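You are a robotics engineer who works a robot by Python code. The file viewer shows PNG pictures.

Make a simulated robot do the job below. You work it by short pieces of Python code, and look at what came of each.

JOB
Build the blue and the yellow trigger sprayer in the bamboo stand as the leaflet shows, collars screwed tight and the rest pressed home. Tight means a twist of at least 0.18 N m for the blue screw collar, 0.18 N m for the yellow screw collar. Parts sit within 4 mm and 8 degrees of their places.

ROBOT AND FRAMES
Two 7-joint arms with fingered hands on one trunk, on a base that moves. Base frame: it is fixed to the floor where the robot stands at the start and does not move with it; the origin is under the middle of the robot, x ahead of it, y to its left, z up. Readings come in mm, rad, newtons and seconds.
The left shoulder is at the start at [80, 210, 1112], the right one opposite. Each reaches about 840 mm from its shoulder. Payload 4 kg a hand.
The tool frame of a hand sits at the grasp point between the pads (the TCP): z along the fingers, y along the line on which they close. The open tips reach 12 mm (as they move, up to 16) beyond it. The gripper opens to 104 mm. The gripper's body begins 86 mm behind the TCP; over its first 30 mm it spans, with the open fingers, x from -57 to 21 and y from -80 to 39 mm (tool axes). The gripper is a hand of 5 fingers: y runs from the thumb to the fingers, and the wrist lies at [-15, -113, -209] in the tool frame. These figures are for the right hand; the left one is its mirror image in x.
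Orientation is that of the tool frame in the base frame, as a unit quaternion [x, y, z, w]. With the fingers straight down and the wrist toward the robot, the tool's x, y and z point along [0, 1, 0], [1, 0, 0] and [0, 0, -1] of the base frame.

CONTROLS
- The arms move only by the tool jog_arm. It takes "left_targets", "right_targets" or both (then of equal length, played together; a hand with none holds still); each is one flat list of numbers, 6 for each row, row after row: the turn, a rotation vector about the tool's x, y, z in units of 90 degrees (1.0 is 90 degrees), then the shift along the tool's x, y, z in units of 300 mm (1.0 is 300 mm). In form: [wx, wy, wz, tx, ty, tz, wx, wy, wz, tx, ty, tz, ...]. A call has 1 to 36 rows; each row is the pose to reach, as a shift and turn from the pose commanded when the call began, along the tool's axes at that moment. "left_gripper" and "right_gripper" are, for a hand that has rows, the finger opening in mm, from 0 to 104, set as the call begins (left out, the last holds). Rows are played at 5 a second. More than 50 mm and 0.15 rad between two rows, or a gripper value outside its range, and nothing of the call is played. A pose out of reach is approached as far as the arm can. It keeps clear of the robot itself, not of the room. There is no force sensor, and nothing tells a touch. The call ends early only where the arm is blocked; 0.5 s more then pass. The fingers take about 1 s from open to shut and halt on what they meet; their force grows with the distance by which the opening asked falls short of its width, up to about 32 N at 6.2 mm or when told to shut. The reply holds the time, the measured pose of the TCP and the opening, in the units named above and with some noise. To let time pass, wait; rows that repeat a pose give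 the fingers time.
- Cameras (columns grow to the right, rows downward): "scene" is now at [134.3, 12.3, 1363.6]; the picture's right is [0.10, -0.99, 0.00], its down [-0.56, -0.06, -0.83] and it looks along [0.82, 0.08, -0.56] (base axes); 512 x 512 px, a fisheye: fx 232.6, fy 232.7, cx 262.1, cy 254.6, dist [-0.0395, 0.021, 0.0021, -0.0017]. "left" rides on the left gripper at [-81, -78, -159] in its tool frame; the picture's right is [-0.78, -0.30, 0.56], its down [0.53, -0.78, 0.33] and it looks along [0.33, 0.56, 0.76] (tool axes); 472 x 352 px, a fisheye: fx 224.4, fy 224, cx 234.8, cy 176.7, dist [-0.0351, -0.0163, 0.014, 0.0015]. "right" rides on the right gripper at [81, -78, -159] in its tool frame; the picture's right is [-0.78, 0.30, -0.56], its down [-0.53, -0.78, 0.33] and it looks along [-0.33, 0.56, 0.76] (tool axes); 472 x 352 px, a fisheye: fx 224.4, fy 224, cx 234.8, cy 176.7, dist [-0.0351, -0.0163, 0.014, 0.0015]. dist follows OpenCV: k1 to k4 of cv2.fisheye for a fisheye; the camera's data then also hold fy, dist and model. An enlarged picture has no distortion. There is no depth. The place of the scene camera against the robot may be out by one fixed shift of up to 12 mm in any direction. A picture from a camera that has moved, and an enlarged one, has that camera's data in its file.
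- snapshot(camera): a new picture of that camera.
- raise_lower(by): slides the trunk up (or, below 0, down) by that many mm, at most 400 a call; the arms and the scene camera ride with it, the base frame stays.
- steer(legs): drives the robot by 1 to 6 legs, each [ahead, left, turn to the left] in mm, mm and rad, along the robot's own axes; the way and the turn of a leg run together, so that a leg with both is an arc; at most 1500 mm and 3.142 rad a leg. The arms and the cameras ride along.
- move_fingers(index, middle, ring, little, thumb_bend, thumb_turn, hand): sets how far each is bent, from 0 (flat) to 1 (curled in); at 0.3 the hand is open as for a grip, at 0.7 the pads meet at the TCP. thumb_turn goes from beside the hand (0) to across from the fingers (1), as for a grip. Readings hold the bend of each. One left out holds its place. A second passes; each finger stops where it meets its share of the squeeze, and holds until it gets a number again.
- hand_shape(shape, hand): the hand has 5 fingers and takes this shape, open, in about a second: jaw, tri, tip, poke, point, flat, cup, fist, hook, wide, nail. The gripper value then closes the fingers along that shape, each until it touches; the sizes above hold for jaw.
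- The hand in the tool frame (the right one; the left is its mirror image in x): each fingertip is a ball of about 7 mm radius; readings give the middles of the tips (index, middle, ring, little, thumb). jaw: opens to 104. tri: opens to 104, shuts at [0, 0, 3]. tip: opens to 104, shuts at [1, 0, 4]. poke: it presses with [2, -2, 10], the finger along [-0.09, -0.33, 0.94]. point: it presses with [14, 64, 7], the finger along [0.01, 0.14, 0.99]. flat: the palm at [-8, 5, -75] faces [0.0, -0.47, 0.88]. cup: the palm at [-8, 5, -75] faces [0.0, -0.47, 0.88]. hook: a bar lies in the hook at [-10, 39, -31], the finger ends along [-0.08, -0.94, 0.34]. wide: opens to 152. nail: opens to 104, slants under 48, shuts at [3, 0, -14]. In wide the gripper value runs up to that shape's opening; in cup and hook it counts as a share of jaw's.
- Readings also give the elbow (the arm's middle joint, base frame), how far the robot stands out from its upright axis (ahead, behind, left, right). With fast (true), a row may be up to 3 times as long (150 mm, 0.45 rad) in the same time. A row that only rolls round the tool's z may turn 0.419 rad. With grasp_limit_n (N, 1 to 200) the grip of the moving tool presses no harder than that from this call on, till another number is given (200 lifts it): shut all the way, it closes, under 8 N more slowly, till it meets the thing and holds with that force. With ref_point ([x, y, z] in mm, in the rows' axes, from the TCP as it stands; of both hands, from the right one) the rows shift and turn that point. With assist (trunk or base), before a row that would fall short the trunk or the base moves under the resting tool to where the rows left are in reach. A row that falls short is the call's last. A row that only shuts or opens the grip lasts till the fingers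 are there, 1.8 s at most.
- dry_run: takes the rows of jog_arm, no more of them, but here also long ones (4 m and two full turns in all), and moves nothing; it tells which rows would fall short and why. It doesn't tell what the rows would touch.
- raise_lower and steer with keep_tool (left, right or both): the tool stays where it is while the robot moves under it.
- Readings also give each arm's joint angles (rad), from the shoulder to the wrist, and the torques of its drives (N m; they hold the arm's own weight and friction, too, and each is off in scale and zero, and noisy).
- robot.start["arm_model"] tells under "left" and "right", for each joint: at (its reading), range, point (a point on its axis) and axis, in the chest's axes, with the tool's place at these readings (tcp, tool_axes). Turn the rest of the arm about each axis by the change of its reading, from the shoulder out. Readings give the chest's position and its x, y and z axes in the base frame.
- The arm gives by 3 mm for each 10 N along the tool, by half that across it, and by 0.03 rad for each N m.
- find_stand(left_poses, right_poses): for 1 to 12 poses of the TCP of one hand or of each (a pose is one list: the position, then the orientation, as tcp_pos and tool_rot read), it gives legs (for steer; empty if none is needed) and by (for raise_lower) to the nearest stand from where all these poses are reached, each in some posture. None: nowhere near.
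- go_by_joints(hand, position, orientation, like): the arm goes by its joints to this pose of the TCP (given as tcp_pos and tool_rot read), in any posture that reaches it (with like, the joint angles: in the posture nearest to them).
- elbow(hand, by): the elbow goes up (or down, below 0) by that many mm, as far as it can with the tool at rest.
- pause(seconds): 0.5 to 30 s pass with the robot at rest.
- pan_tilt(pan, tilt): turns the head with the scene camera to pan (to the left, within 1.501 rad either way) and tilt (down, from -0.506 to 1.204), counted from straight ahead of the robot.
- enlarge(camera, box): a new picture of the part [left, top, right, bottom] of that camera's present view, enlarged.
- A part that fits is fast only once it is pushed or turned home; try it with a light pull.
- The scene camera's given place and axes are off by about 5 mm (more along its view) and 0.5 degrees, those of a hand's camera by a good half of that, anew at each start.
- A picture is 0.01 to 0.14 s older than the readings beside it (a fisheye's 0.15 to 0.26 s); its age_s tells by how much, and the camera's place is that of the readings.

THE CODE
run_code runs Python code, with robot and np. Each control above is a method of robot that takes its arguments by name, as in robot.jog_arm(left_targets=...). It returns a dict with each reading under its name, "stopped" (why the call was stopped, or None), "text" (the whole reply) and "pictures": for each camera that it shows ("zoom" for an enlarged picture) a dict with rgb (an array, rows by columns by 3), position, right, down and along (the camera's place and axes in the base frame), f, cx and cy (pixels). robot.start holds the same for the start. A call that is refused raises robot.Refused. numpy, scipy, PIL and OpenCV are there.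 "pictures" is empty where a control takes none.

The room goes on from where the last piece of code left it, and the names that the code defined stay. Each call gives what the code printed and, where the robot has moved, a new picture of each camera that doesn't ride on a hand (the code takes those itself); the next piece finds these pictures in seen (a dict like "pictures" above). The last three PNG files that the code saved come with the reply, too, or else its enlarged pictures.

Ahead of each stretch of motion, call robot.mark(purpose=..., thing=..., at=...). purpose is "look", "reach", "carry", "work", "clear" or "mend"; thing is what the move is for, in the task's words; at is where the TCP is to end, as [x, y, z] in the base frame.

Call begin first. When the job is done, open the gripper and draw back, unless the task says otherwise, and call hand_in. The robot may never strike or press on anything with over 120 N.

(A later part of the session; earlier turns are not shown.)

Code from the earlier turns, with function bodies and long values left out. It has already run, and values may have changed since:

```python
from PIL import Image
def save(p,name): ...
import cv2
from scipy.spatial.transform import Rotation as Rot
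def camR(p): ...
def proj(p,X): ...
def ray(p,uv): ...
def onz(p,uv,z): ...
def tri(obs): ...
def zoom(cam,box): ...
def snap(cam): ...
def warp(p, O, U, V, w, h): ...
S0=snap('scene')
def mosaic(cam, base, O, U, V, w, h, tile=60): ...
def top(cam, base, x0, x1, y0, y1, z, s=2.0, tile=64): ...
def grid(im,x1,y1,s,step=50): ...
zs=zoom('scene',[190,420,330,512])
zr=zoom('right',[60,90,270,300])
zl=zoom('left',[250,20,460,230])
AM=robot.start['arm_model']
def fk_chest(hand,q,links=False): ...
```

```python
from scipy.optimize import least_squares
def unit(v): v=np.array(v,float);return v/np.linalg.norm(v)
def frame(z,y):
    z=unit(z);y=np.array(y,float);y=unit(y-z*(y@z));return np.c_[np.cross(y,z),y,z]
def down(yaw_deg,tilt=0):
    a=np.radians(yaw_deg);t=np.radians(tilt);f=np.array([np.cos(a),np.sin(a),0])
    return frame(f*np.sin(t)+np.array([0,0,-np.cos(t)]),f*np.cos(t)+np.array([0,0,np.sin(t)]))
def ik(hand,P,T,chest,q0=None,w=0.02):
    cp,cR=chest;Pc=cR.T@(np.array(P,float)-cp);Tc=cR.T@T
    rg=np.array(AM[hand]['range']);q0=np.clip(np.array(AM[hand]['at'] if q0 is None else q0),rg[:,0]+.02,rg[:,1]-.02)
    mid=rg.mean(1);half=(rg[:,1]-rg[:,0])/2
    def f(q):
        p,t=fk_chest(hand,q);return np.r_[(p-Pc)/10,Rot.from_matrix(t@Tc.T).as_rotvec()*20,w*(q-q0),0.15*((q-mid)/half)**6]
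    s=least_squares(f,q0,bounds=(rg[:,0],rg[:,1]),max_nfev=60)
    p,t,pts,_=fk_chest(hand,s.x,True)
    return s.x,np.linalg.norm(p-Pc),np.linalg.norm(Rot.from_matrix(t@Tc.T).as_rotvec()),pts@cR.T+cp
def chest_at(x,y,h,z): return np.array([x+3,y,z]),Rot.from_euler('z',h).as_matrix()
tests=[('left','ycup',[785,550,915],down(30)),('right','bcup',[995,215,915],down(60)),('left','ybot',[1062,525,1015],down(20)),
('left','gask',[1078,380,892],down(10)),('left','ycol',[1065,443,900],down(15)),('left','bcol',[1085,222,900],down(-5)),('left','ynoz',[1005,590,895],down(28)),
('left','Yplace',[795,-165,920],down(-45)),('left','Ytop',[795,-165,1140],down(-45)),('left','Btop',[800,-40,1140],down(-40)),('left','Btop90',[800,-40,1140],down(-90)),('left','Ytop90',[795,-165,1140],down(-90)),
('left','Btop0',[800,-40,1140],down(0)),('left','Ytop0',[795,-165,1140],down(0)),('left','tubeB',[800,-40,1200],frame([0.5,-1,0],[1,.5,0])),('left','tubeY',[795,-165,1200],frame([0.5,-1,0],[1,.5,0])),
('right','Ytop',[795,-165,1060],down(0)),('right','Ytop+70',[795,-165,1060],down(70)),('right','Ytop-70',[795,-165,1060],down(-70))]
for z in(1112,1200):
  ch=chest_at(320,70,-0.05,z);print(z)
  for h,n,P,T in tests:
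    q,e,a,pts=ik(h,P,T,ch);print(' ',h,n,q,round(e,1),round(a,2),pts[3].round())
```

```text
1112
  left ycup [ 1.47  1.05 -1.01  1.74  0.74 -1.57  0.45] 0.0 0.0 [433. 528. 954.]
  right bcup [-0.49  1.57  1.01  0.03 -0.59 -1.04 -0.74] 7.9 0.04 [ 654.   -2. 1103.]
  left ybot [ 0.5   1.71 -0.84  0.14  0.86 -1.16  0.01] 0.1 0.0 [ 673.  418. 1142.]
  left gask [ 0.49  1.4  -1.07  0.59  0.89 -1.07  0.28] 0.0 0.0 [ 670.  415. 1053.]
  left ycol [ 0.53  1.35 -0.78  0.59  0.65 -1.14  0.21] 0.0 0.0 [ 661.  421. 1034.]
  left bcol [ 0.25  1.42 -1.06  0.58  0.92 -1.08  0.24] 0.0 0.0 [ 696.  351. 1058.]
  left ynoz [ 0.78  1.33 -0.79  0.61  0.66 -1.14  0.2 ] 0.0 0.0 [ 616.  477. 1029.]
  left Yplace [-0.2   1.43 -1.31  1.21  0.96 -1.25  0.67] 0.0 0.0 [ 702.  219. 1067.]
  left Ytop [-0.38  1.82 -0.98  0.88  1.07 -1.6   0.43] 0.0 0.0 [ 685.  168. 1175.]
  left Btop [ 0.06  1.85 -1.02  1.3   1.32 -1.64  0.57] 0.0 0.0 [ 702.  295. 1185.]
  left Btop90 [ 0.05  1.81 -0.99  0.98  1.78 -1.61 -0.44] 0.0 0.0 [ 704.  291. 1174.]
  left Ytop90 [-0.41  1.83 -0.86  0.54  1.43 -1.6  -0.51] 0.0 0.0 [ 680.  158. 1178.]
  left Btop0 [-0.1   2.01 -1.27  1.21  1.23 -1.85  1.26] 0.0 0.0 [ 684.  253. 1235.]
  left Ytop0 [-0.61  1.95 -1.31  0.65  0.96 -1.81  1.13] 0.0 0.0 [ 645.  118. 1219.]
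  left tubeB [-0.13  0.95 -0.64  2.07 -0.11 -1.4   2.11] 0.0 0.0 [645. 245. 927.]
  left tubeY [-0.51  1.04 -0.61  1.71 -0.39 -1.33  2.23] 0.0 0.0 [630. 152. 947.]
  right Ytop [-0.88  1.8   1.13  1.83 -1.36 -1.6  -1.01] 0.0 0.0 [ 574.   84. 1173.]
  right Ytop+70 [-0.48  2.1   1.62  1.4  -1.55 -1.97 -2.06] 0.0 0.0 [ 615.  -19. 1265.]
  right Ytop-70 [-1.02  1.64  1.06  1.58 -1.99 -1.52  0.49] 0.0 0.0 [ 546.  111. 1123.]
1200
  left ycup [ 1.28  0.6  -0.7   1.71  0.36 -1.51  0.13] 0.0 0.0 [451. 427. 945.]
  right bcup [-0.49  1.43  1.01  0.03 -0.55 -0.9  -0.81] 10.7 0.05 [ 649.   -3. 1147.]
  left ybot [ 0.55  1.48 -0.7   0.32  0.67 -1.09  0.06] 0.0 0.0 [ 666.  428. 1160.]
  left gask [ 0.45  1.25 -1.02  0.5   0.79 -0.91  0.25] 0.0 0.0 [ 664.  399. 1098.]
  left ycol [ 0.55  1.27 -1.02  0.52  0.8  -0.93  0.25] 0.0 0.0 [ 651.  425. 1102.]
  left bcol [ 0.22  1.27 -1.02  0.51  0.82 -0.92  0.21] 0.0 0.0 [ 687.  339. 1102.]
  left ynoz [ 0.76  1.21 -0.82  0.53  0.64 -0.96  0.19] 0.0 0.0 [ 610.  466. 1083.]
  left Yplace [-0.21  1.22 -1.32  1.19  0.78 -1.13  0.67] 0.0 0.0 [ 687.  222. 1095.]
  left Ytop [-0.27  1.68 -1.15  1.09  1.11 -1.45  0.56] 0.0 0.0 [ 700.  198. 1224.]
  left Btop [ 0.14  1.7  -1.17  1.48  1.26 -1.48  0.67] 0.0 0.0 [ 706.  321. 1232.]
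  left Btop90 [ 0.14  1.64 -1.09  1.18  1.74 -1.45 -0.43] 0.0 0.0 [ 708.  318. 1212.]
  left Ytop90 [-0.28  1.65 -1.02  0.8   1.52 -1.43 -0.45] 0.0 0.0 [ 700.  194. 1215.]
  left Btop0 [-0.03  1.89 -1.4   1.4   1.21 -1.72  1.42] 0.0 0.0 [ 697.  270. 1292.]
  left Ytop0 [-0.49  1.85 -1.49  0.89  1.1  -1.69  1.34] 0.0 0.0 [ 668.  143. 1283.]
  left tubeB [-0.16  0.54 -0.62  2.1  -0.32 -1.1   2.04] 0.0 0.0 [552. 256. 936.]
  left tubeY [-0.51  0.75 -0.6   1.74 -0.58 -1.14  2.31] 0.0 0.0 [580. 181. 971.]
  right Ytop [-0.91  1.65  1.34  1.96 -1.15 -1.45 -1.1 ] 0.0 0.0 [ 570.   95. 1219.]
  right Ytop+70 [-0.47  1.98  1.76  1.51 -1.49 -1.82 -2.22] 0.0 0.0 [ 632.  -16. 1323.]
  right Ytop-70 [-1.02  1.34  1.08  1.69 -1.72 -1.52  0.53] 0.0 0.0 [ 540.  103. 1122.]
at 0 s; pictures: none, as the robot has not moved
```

```python
robot.mark(purpose='reach',thing='blue and yellow cups',at=[820,30,1258])
r=robot.steer(legs=[[328,136,-0.05]]);print(r['text'])
r=robot.raise_lower(by=70)
r=robot.pan_tilt(pan=0.3,tilt=0.8);print(r['text'])
```

```text
t: 3.1
left_tcp_pos: [781.6, 388.8, 1168.8]
left_tool_rot: [0.724, 0.69, -0.003, -0.001]
left_opening: 103.5
left_shape: jaw
left_bend: [0.3, 0.3, 0.3, 0.3, 0.3, 0.97]
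left_fingertips: [[-5.4, 57.9, 3.3], [10.5, 58.9, 4.4], [28.2, 60.0, -0.2], [43.7, 57.3, -19.7], [0.4, -58.7, 1.6]]
left_joint angles: [1.005, 1.749, -0.597, 1.682, 1.429, -2.014, 0.607]
left_joint torques: [0.83, 12.48, 2.8, -1.0, -0.29, 0.53, 0.1]
left_elbow: [583.7, 582.8, 1150.7]
right_tcp_pos: [817.3, 30.5, 1186.8]
right_tool_rot: [0.724, 0.689, -0.001, 0.0]
right_opening: 103.6
right_shape: jaw
right_bend: [0.3, 0.3, 0.3, 0.3, 0.3, 0.97]
right_fingertips: [[6.4, 58.6, 3.6], [-10.8, 59.5, 3.9], [-27.9, 59.1, 0.0], [-43.4, 57.0, -18.9], [0.2, -60.2, 1.9]]
right_joint angles: [-0.887, 1.735, 0.567, 1.435, -1.227, -2.014, -0.386]
right_joint torques: [-0.88, 13.14, -3.63, 0.28, 0.29, 0.75, 0.17]
right_elbow: [594.0, 141.7, 1145.9]
trunk travel left (down, up): [-487.0, 353.0]
robot x, y, heading: [333.7, 122.1, -0.047]
stands out: [564.0, 270.0, 544.0, 299.0]
chest position: [335.7, 127.9, 1112.6]
chest axes: [[0.9988, -0.0482, -0.0024], [0.0482, 0.9988, -0.0014], [0.0024, 0.0012, 1.0]]
head pan, tilt: [0.103, 0.593]
t: 5.6
left_tcp_pos: [780.8, 389.2, 1240.4]
left_tool_rot: [0.724, 0.69, -0.003, -0.001]
left_opening: 103.5
left_shape: jaw
left_bend: [0.3, 0.3, 0.3, 0.3, 0.3, 0.97]
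left_fingertips: [[-5.4, 57.9, 3.3], [10.5, 58.9, 4.4], [28.2, 60.0, -0.2], [43.7, 57.3, -19.7], [0.4, -58.7, 1.6]]
left_joint angles: [1.005, 1.747, -0.597, 1.686, 1.428, -2.014, 0.609]
left_joint torques: [0.4, 11.98, 2.56, -0.75, -0.38, 0.54, 0.07]
left_elbow: [583.9, 584.6, 1218.4]
right_tcp_pos: [816.9, 30.3, 1256.8]
right_tool_rot: [0.724, 0.689, -0.001, 0.0]
right_opening: 103.6
right_shape: jaw
right_bend: [0.3, 0.3, 0.3, 0.3, 0.3, 0.97]
right_fingertips: [[6.4, 58.6, 3.6], [-10.8, 59.5, 3.9], [-27.9, 59.1, 0.0], [-43.4, 57.0, -18.9], [0.2, -60.2, 1.9]]
right_joint angles: [-0.887, 1.731, 0.565, 1.438, -1.223, -2.016, -0.386]
right_joint torques: [-0.86, 12.8, -3.51, -0.3, 0.29, 0.86, 0.22]
right_elbow: [593.7, 140.0, 1216.1]
trunk travel left (down, up): [-557.0, 283.0]
robot x, y, heading: [333.7, 122.1, -0.047]
stands out: [564.0, 270.0, 544.0, 299.0]
chest position: [336.8, 128.4, 1182.1]
chest axes: [[0.9988, -0.0481, -0.0024], [0.0481, 0.9988, -0.0015], [0.0025, 0.0013, 1.0]]
head pan, tilt: [0.302, 0.799]
at 6 s; pictures: scene
```

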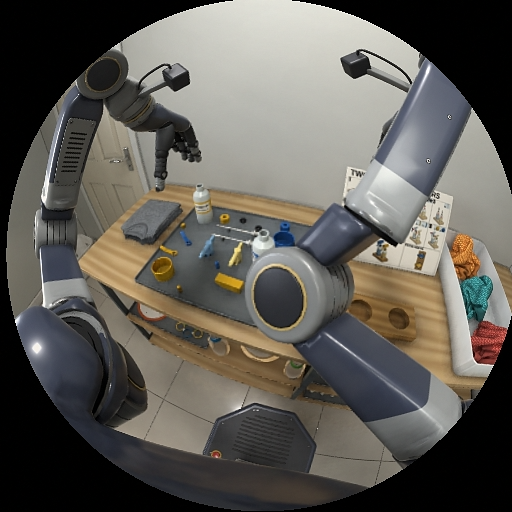

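```python
ST=r
S1=snap('scene');R1=snap('right');L1=snap('left')
Image.fromarray(np.hstack([L1['rgb'],R1['rgb']]).astype('uint8')).save('a.png')
a=top('left',L1,680,1150,120,650,885,s=2.6,tile=72);Image.fromarray(grid(a,1150,650,2.6)).save('b.png')
a=top('right',R1,680,1150,-260,480,885,s=2.0,tile=72);Image.fromarray(grid(a,1150,480,2.0)).save('c.png')
```

```text
at 6 s; pictures: a.png, b.png, c.png
```

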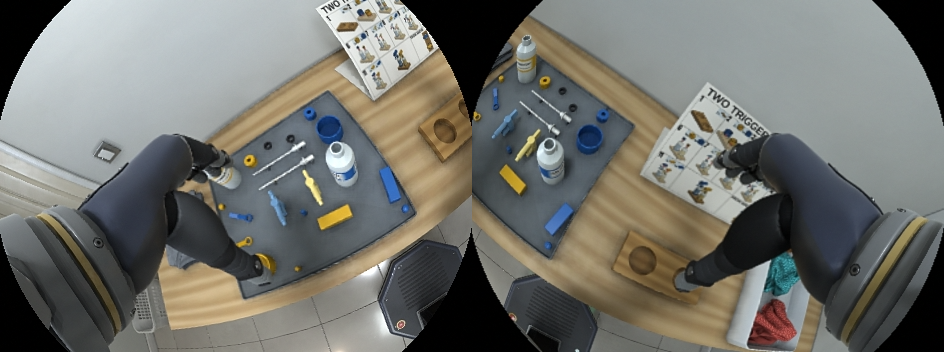

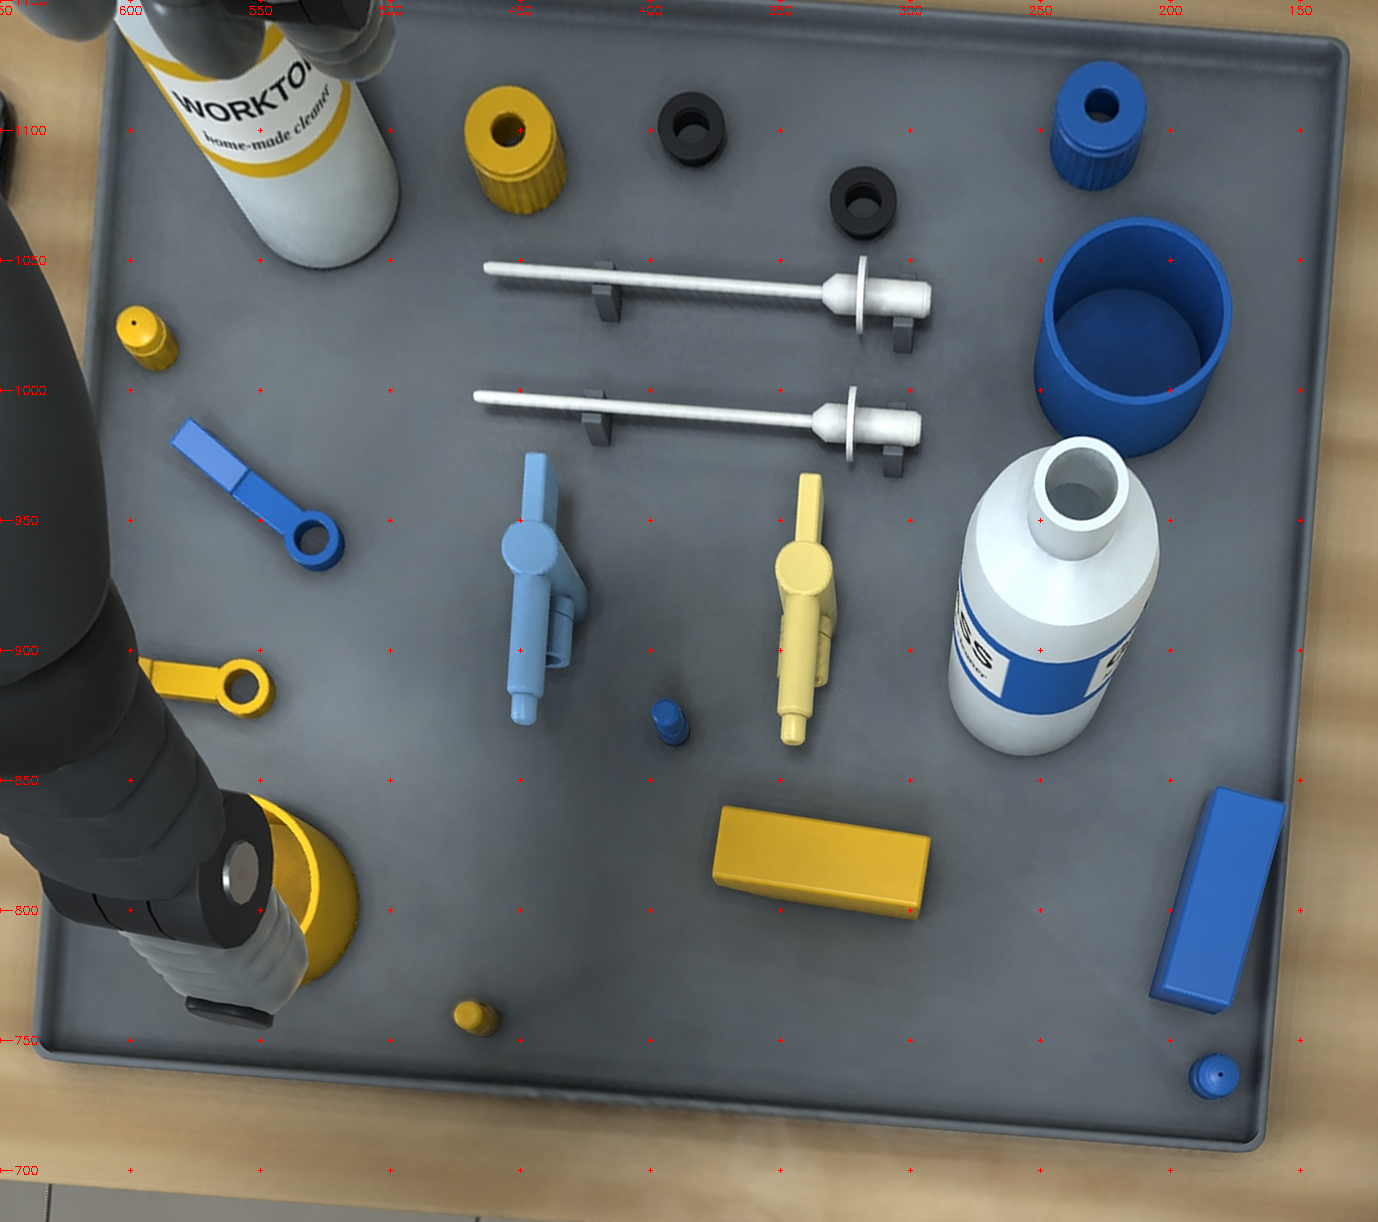

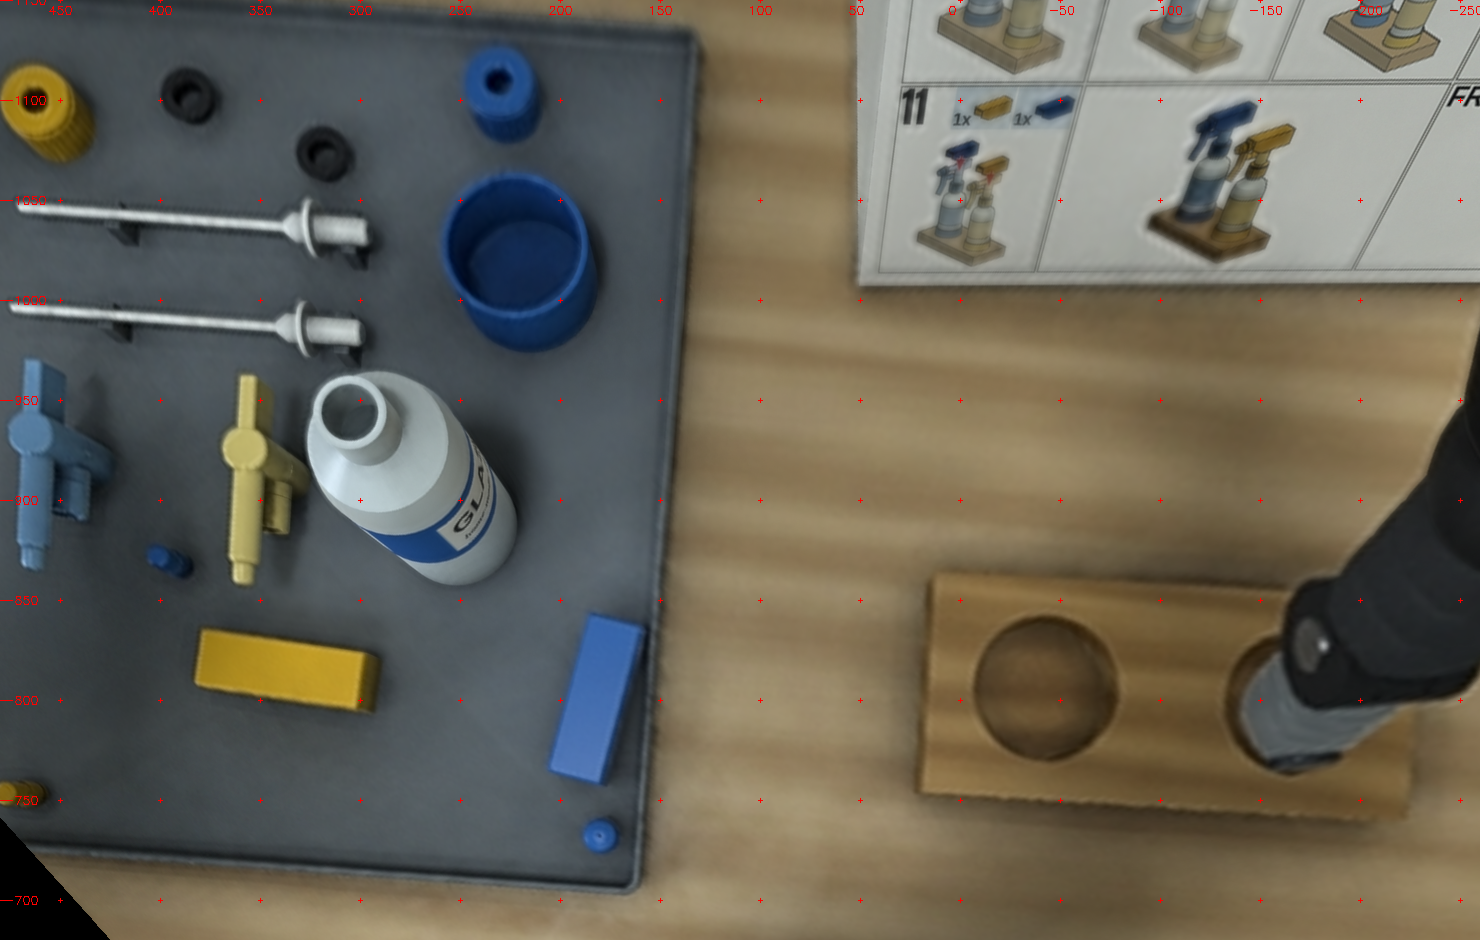

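```python
from scipy.ndimage import map_coordinates,gaussian_filter
for c in('left','right','scene'):
    for i in range(3):
        p=snap(c);print(c,p['position'],np.round(p['along'],4).tolist(),np.round(p['right'],4).tolist())
CAL={c:np.zeros(6) for c in('left','right','scene')}
EPOCH=[1]
def setcal(p,d=None):
    d=CAL[p['cam']] if d is None else d
    R0_=p['R0'];Rn=Rot.from_rotvec(d[3:]).as_matrix().T@R0_
    p['position']=p['p0']+R0_.T@d[:3];p['right'],p['down'],p['along']=Rn
    return p
def tag(p,cam):
    p=dict(p);p['cam']=cam;p['p0']=np.array(p['position'],float)
    u,s,vt=np.linalg.svd(camR(p));p['R0']=u@vt;p['ep']=EPOCH[0];p['rgb']=np.asarray(p['rgb']).astype('uint8');return setcal(p)
def zoom(cam,box): return tag(robot.enlarge(camera=cam,box=[int(round(b)) for b in box])['pictures']['zoom'],cam)
def snap(cam): return tag(robot.snapshot(camera=cam)['pictures'][cam],cam)
def look(cam,X,size=100,base=None,minpx=None):
    # enlarged picture round point X, about size mm wide
    b=base or snap(cam);H,W=b['rgb'].shape[:2];uv=proj(b,X)[0]
    w=size/np.linalg.norm(np.array(X)-b['position'])*b['f'];w=min(max(w,minpx or 56),H)
    c=np.clip(uv,w/2,[W-w/2,H-w/2])
    return zoom(cam,[c[0]-w/2,c[1]-w/2,c[0]+w/2,c[1]+w/2])
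def show(ims,name='a.png',cols=3,scale=1):
    ims=[(i['rgb'] if isinstance(i,dict) else i) for i in ims]
    if scale!=1: ims=[cv2.resize(i,None,fx=scale,fy=scale,interpolation=cv2.INTER_CUBIC) for i in ims]
    h=max(i.shape[0] for i in ims);w=max(i.shape[1] for i in ims);cols=min(cols,len(ims));rows=-(-len(ims)//cols)
    o=np.zeros((rows*h,cols*w,3),'uint8')
    for k,i in enumerate(ims): o[k//cols*h:k//cols*h+i.shape[0],k%cols*w:k%cols*w+i.shape[1]]=i
    Image.fromarray(o).save(name)
S1=snap('scene');R1=snap('right');L1=snap('left')
for n,X in [('bbody',[900,428,905])]:
    zz=[look('left',X,110,L1),look('right',X,110,R1),look('scene',X,110,S1)]
X=[930,570,880];zz+=[look('left',X,150,L1),look('right',X,150,R1),look('scene',X,150,S1)]
show(zz,'a.png')
print([(round(z['f']),z['rgb'].shape) for z in zz])
```

```text
left [ 699.8  313.  1398.8] [0.5692, 0.3048, -0.7636] [-0.334, -0.763, -0.5534]
left [ 699.8  313.  1398.8] [0.5692, 0.3048, -0.7636] [-0.334, -0.763, -0.5534]
left [ 699.8  313.  1398.8] [0.5692, 0.3048, -0.7636] [-0.334, -0.763, -0.5534]
right [ 741.8  114.8 1416.1] [0.538, -0.3602, -0.7621] [0.2597, -0.7892, 0.5565]
right [ 741.8  114.8 1416.1] [0.538, -0.3602, -0.7621] [0.2597, -0.7892, 0.5565]
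right [ 741.8  114.8 1416.1] [0.538, -0.3602, -0.7621] [0.2597, -0.7892, 0.5565]
scene [ 454.8  150.1 1414.4] [0.6729, 0.1738, -0.719] [0.2508, -0.968, 0.0007]
scene [ 454.8  150.1 1414.4] [0.6729, 0.1738, -0.719] [0.2508, -0.968, 0.0007]
scene [ 454.8  150.1 1414.4] [0.6729, 0.1738, -0.719] [0.2508, -0.968, 0.0007]
[(1707, (472, 472, 3)), (515, (472, 472, 3)), (1910, (512, 512, 3)), (1737, (472, 472, 3)), (252, (472, 472, 3)), (1795, (512, 512, 3))]
at 6 s; pictures: a.png
```

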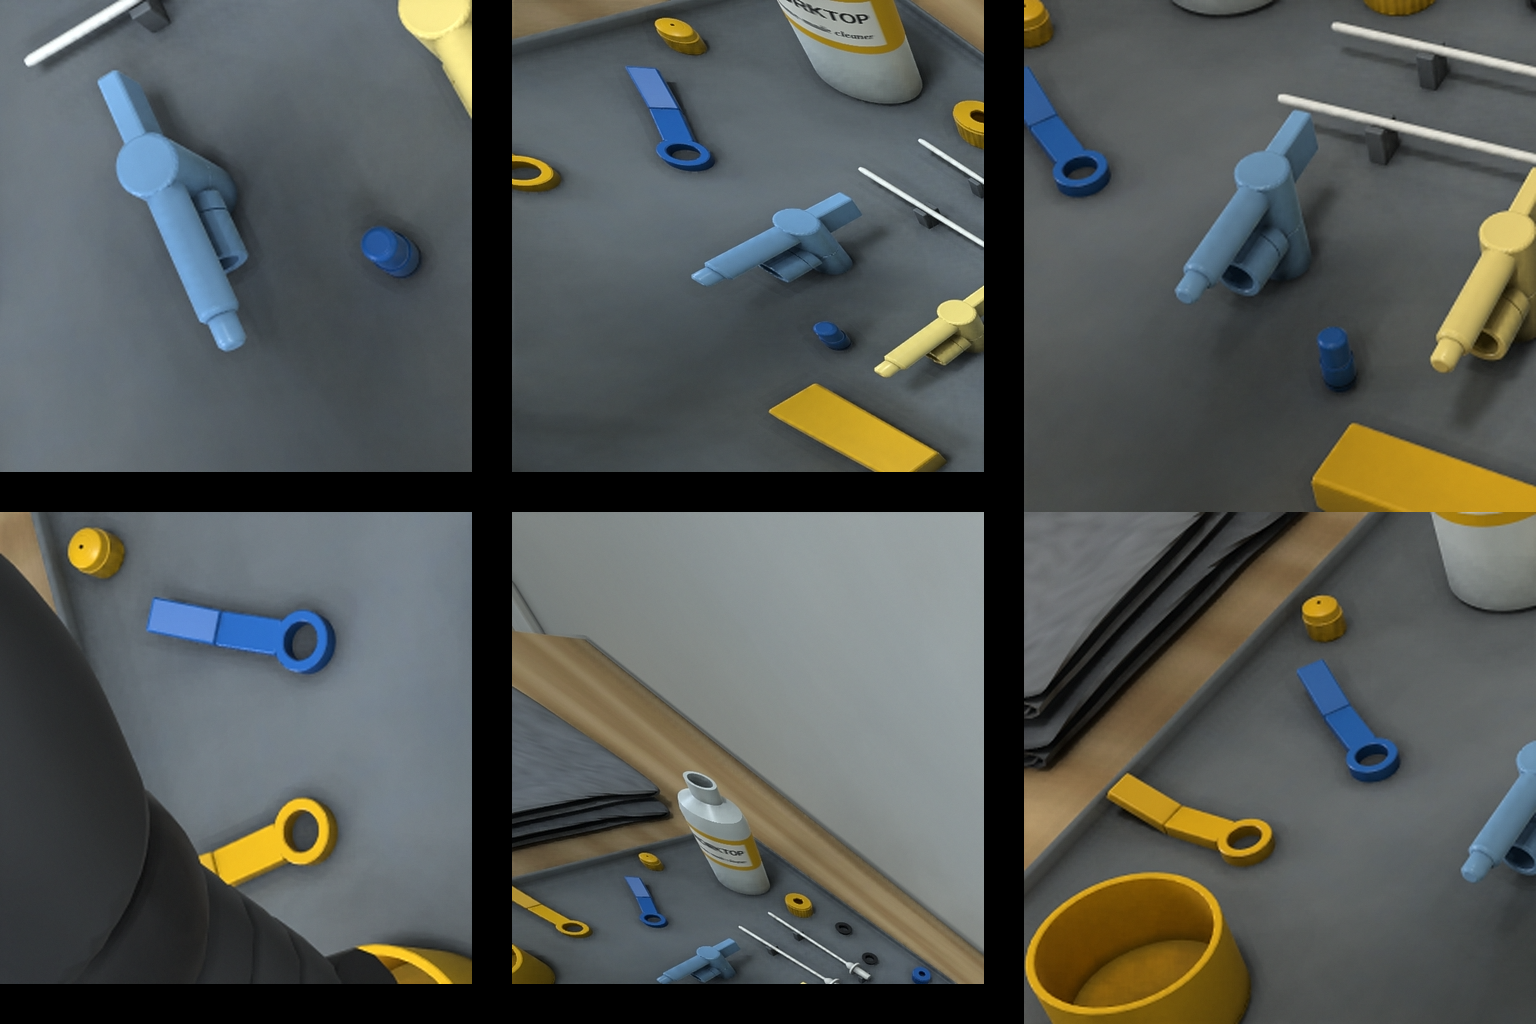

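```python
def setcal(p,d=None):
    d=CAL[p['cam']] if d is None else d
    R0_=p['R0'];Rn=Rot.from_rotvec(d[3:]).as_matrix().T@R0_
    if 'Rrel' in p: Rn=p['Rrel']@Rn
    p['position']=p['p0']+R0_.T@d[:3];p['right'],p['down'],p['along']=Rn
    return p
def virt(p,X,size,up=(0,0,1),n=500):
    a=unit(np.array(X)-p['position']);up=np.array(up,float)
    if abs(a@unit(up))>0.97: up=np.array([1.,0,0])
    rt=unit(np.cross(a,up));dn=np.cross(a,rt);Rv=np.array([rt,dn,a]);f=n*np.linalg.norm(np.array(X)-p['position'])/size
    im,m=warp(p,p['position']+a*f-rt*(n-1)/2-dn*(n-1)/2,rt,dn,n,n)
    v=dict(cam=p['cam'],p0=p['p0'],R0=p['R0'],ep=p['ep'],Rrel=Rv@camR(p).T@(p.get('Rrel',np.eye(3))),f=f,cx=(n-1)/2,cy=(n-1)/2,rgb=im,mask=m)
    return setcal(v)
BASE={}
def view(cam,X,size=100,up=(0,0,1),n=500):
    if BASE.get(cam,{}).get('ep')!=EPOCH[0]: BASE[cam]=snap(cam)
    b=setcal(BASE[cam]);H,W=b['rgb'].shape[:2]
    v=virt(b,X,size,up,8);uv=proj(b,[v['position']+ray(v,q)*100 for q in[(-.5,-.5),(7.5,-.5),(-.5,7.5),(7.5,7.5)]])
    c=(uv.min(0)+uv.max(0))/2;w=min(max((uv.max(0)-uv.min(0)).max()*0.92,50),H)
    c=np.clip(c,w/2,[W-w/2,H-w/2])
    z=zoom(cam,[c[0]-w/2,c[1]-w/2,c[0]+w/2,c[1]+w/2])
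    return virt(z,X,size,up,n)
def perp(n):
    n=unit(n);a=np.cross(n,[1,0,0]) if abs(n[0])<.9 else np.cross(n,[0,1,0]);a=unit(a);return a,np.cross(n,a)
def circ(C,n,r,p=None,part='all',N=48,lim=80):
    # part: all / near / far (as seen from picture p)
    n=unit(n);C=np.array(C,float)
    if part=='all': a,b=perp(n);t=np.linspace(0,2*np.pi,N,endpoint=False)
    else:
        d=p['position']-C;a=unit(d-n*(d@n));b=np.cross(n,a)
        t=np.radians(np.linspace(-lim,lim,N//2)+(0 if part=='near' else 180)) if isinstance(part,str) else np.radians(np.linspace(part[0],part[1],N//2))
    return C+r*(np.outer(np.cos(t),a)+np.outer(np.sin(t),b)),-np.outer(np.sin(t),a)+np.outer(np.cos(t),b)
def seg(A,B,N=12):
    A=np.array(A,float);B=np.array(B,float);return A+np.outer(np.linspace(.04,.96,N),B-A),np.tile(unit(B-A),(N,1))
def sil(A,B,r,p,sides=(1,-1),N=12):
    A=np.array(A,float);B=np.array(B,float);n=unit(B-A);d=p['position']-A;d=d-n*(d@n);D=np.linalg.norm(d);a=d/D;b=np.cross(n,a);c=r/D
    o=[seg(A+r*(c*a+s*np.sqrt(1-c*c)*b),B+r*(c*a+s*np.sqrt(1-c*c)*b),N) for s in sides]
    return np.vstack([x[0] for x in o]),np.vstack([x[1] for x in o])
def cat(L): return np.vstack([x[0] for x in L]),np.vstack([x[1] for x in L])
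def smooth(p):
    if 'sm' not in p: p['sm']=gaussian_filter(np.sqrt(p['rgb'].astype('float32')+6)*16,(1.0,1.0,0))
    return p['sm']
def edges(p,X,Tn,w,thr=1.2):
    uv=proj(p,X);t=proj(p,X+Tn*.05)-uv;t/=np.linalg.norm(t,axis=1,keepdims=True)+1e-12;nn=np.c_[-t[:,1],t[:,0]]
    s=np.arange(-w-1,w+1.01,.5);im=smooth(p);H,W=im.shape[:2];pr=0
    for o in(-2,0,2):
        q=uv[:,None]+nn[:,None]*s[None,:,None]+t[:,None]*o
        pr=pr+np.stack([map_coordinates(im[...,k],[q[...,1],q[...,0]],order=1,mode='nearest') for k in range(3)],-1)/3
    g=np.linalg.norm(pr[:,2:]-pr[:,:-2],axis=-1);s=s[1:-1]
    pk=np.zeros_like(g);pk[:,1:-1]=np.where((g[:,1:-1]>=g[:,2:])&(g[:,1:-1]>=g[:,:-2]),g[:,1:-1],0)
    k=np.clip(np.argmax(pk*np.exp(-.5*(s/(w*.8))**2),1),1,len(s)-2);i=np.arange(len(k));a,b,c=g[i,k-1],g[i,k],g[i,k+1]
    off=s[k]+.5*np.clip(.5*(a-c)/np.minimum(a-2*b+c,-1e-6),-1,1);e=uv+nn*off[:,None]
    ok=(pk[i,k]>thr)&(e[:,0]>4)&(e[:,0]<W-5)&(e[:,1]>4)&(e[:,1]<H-5)
    if 'mask' in p: ok&=p['mask'][np.clip(e[:,1].astype(int),0,H-1),np.clip(e[:,0].astype(int),0,W-1)]
    return e,nn,ok
def fit(model,x0,pics,ws=(12,8,5,3,3),prior=None,draw=True,verbose=True):
    x=np.array(x0,float);x00=x.copy();pr=np.zeros(len(x)) if prior is None else 1/np.array(prior,float)
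    for w in ws:
        ob=[edges(p,*cat(model(x,p)),w) for p in pics]
        def res(x): return np.concatenate([((proj(p,cat(model(x,p))[0])-e)*nn).sum(1)[ok] for p,(e,nn,ok) in zip(pics,ob)])
        sc=max(w/5,.7)
        def f(x):
            r=res(x)/sc;return np.r_[np.sign(r)*np.sqrt(np.log1p(r*r))*sc,(x-x00)*pr*2]
        x=least_squares(f,x,max_nfev=25).x
    r=res(x);ims=[]
    for p,(e,nn,ok) in zip(pics,ob):
        im=p['rgb'].copy();uv=proj(p,cat(model(x,p))[0]);d=np.abs(((uv-e)*nn).sum(1))
        for q,o,dd in zip(uv,ok,d): cv2.circle(im,(int(q[0]*16),int(q[1]*16)),18,(0,255,0) if o and dd<1.5 else(255,0,0),-1,cv2.LINE_AA,4)
        ims.append(im)
    fit.ims=ims;fit.q=(np.median(np.abs(r)) if len(r) else 9,(np.abs(r)<1.5).sum()/sum(len(o[2]) for o in ob))
    if verbose: print('fit',x,'med %.2f inl %.2f'%fit.q)
    return x
def ticks(p,step=50):
    im=(p['rgb'] if isinstance(p,dict) else p).copy();H,W=im.shape[:2]
    for u in range(0,W,step):
        cv2.line(im,(u,0),(u,6),(255,0,0),1);cv2.line(im,(0,u),(6,u),(255,0,0),1)
        if u%100==0 and u: cv2.putText(im,str(u),(u-12,17),0,.38,(255,0,0),1);cv2.putText(im,str(u),(8,u+4),0,.38,(255,0,0),1)
    return im
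Z=np.array([0,0,1.]);XA=np.array([1.,0,0]);YA=np.array([0,1.,0])
G=dict(ycol=[1080,447,895],bcol=[1095,226,895],g1=[1095,384,882],g2=[1068,318,882],bbody=[915,434,925],ybody=[908,338,925],bneck=[890,256,1025],btrig=[945,530,880])
VV={k:[view(c,X,90) for c in('left','right','scene')] for k,X in G.items()}
show([ticks(v) for k in['ycol','bcol','g1'] for v in VV[k]],'a.png')
show([ticks(v) for k in['bbody','ybody','bneck'] for v in VV[k]],'b.png')
```

```text
at 6 s; pictures: a.png, b.png
```

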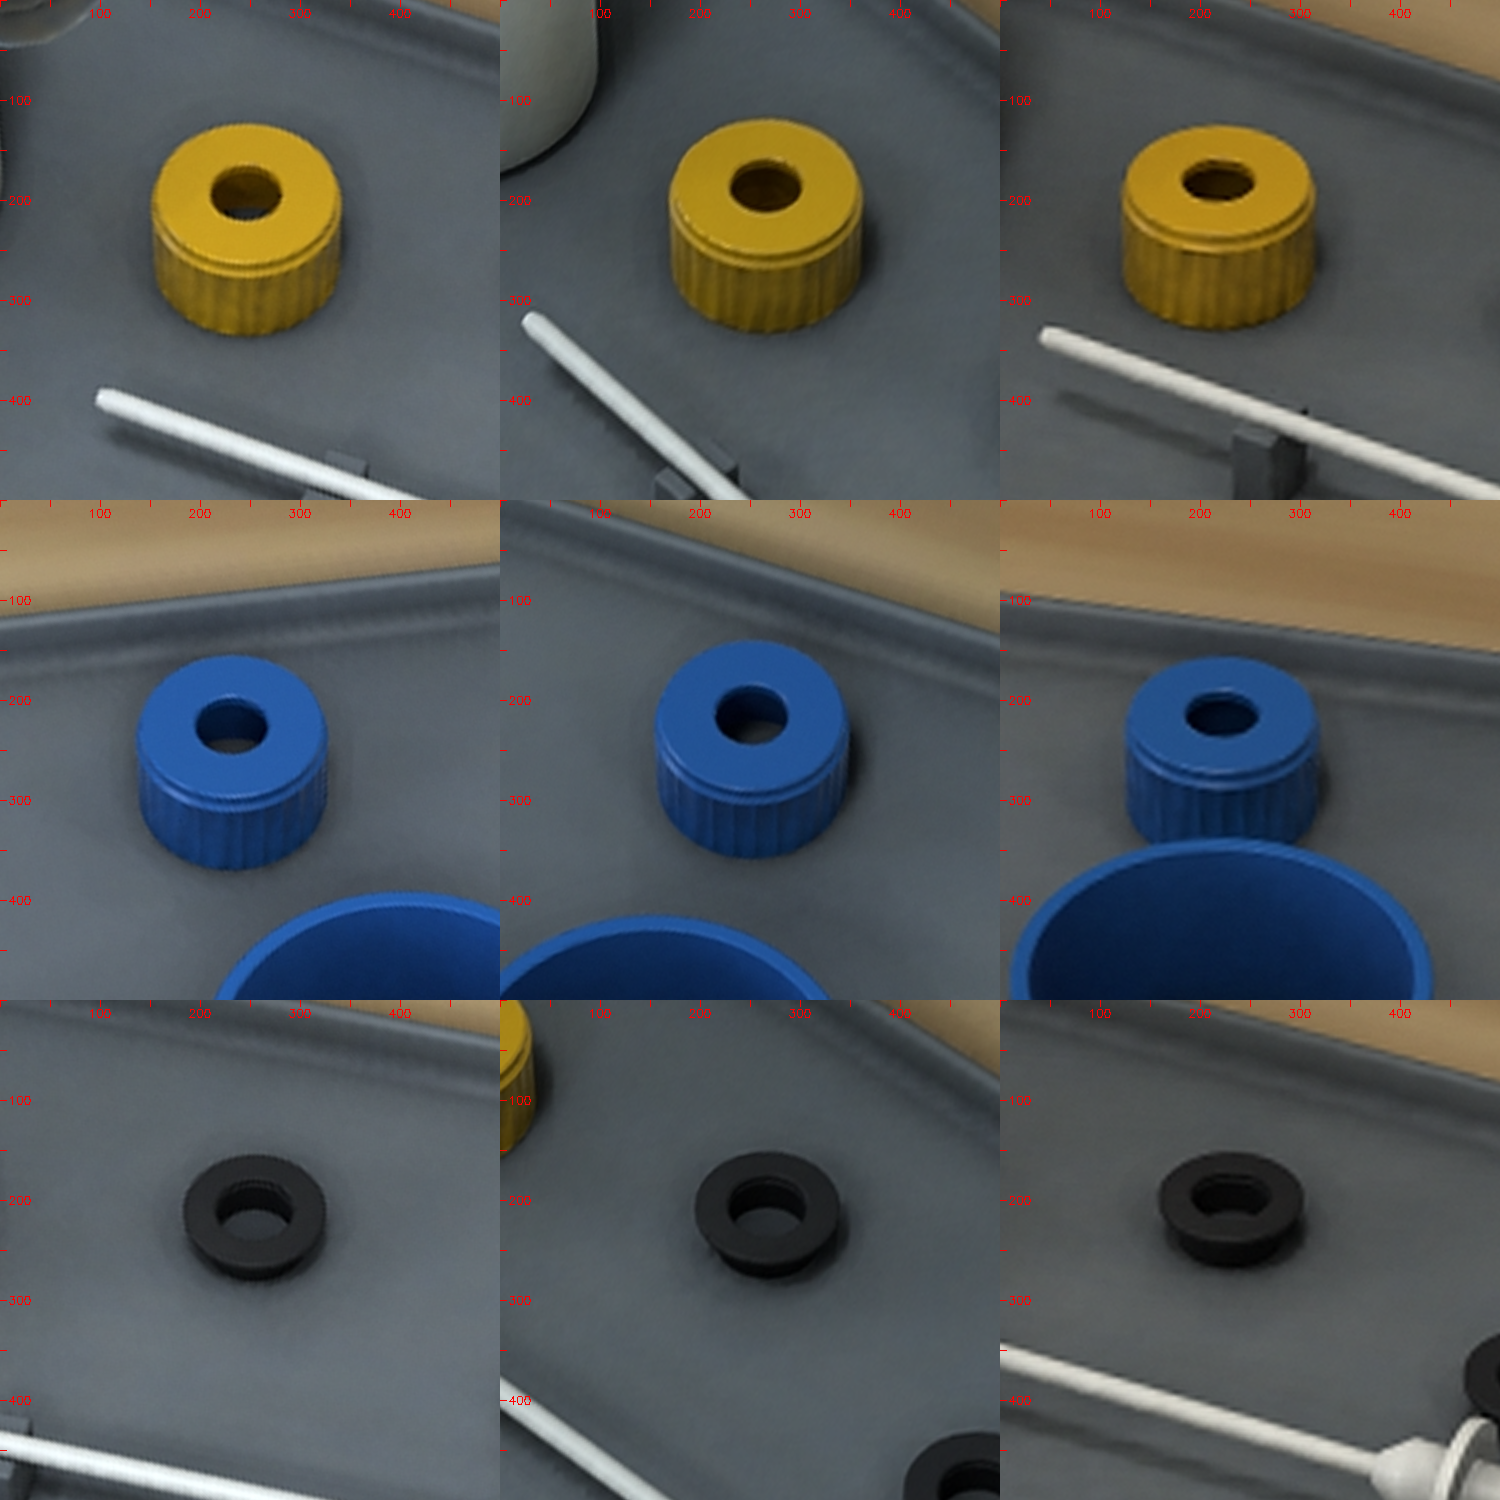

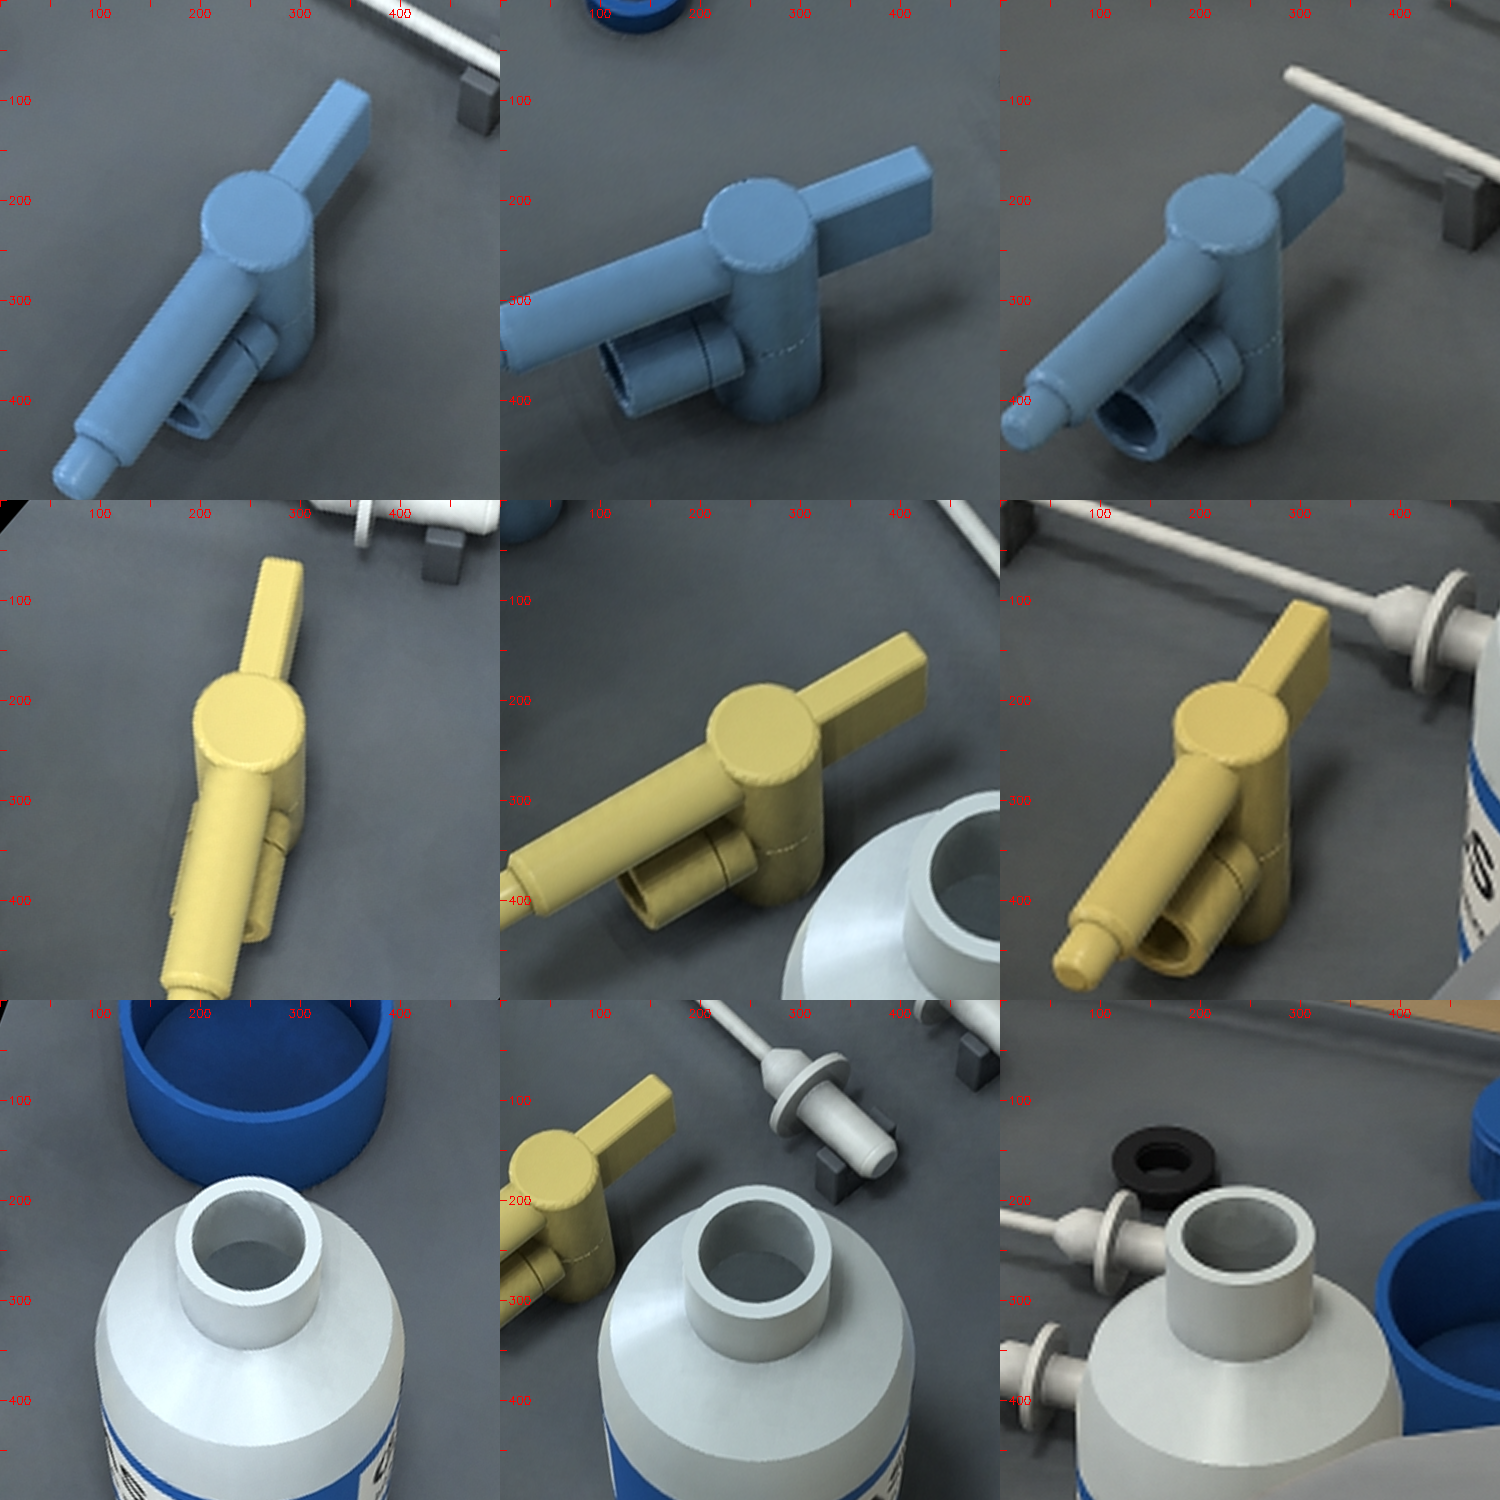

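```python
OBS=[]
def cobs(name,p,uv,X,r,n=Z,ws=(10,6,4,3),part='all',store=True,r2=None):
    D=np.linalg.norm(np.array(X)-p['position']);C0=p['position']+ray(p,uv)*D;a,b=p['right'],p['down']
    def m(x,p_):
        C=C0+a*x[0]+b*x[1];return [circ(C,n,x[2],p_,part)]+([circ(C,n,x[3],p_,part)] if r2 else [])
    x=fit(m,[0,0,r]+([r2] if r2 else []),[p],ws,verbose=False);C=C0+a*x[0]+b*x[1];u=proj(p,C)[0]
    o=dict(name=name,pic={k:v for k,v in p.items() if k not in('rgb','sm','mask')},uv=u,ang=x[2]/D)
    if store: OBS.append(o)
    print(name,p['cam'],u.round(1),x[2:],'%.2f %.2f'%fit.q);return fit.ims[0]
ims=[]
U=dict(ycol=([(246,192),(266,186),(218,180)],6.5,None),bcol=([(231,226),(251,214),(222,215)],6.5,None),g1=([(255,210),(267,206),(231,196)],12.8,7),bneck=([(248,240),(257,252),(240,236)],10.3,13.2),bbody=([(255,219),(258,222),(222,213)],9.6,None),ybody=([(248,220),(263,234),(231,222)],9.8,None))
for k,(us,r,r2) in U.items():
    for v,u in zip(VV[k],us): ims.append(cobs(k,v,u,G[k],r,r2=r2))
show(ims,'a.png',6,.6)
G.update(yneck=[1075,535,1027],ycup=[800,548,915],bcup=[1008,218,915],holeL=[805,-42,897],holeR=[797,-165,897],ytrig=[885,555,882],ynoz=[1020,592,895],bnoz=[733,180,895])
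for k in['yneck','ycup','bcup','holeL','holeR','ytrig','ynoz','bnoz']: VV[k]=[view(c,G[k],110 if k[1:4] in('cup','ole') else 80) for c in('left','right','scene')]
show([ticks(v) for k in['g2','btrig','ytrig','yneck'] for v in VV[k]],'b.png',scale=.8)
show([ticks(v) for k in['ycup','bcup','holeL','holeR'] for v in VV[k]],'c.png',scale=.8)
```

```text
ycol left [245.7 192.5] [6.38] 0.29 1.00
ycol right [265.4 185.5] [6.43] 0.30 1.00
ycol scene [218.2 179.7] [6.45] 0.27 0.94
bcol left [231.2 225.5] [6.44] 0.14 1.00
bcol right [251.4 214.6] [6.49] 0.28 1.00
bcol scene [221.2 213.7] [6.43] 0.30 0.98
g1 left [254.2 209.3] [12.87  6.92] 0.45 0.84
g1 right [266.8 206. ] [13.1   7.09] 0.42 0.89
g1 scene [230.8 195.9] [13.14  7.1 ] 0.76 0.90
bneck left [248.2 239.6] [10.21 13.22] 0.09 1.00
bneck right [256.1 250.4] [10.42 13.52] 0.09 0.98
bneck scene [239.3 234.1] [10.4  13.56] 0.23 0.98
bbody left [255.9 218.6] [9.94] 0.40 0.83
bbody right [258.4 222.3] [10.02] 0.58 0.79
bbody scene [222.1 211.4] [10.32] 0.48 0.73
ybody left [248.5 221.4] [10.18] 0.42 0.83
ybody right [262.9 233.7] [10.33] 0.81 0.73
ybody scene [230.5 221.1] [10.34] 0.66 0.73
at 6 s; pictures: a.png, b.png, c.png
```

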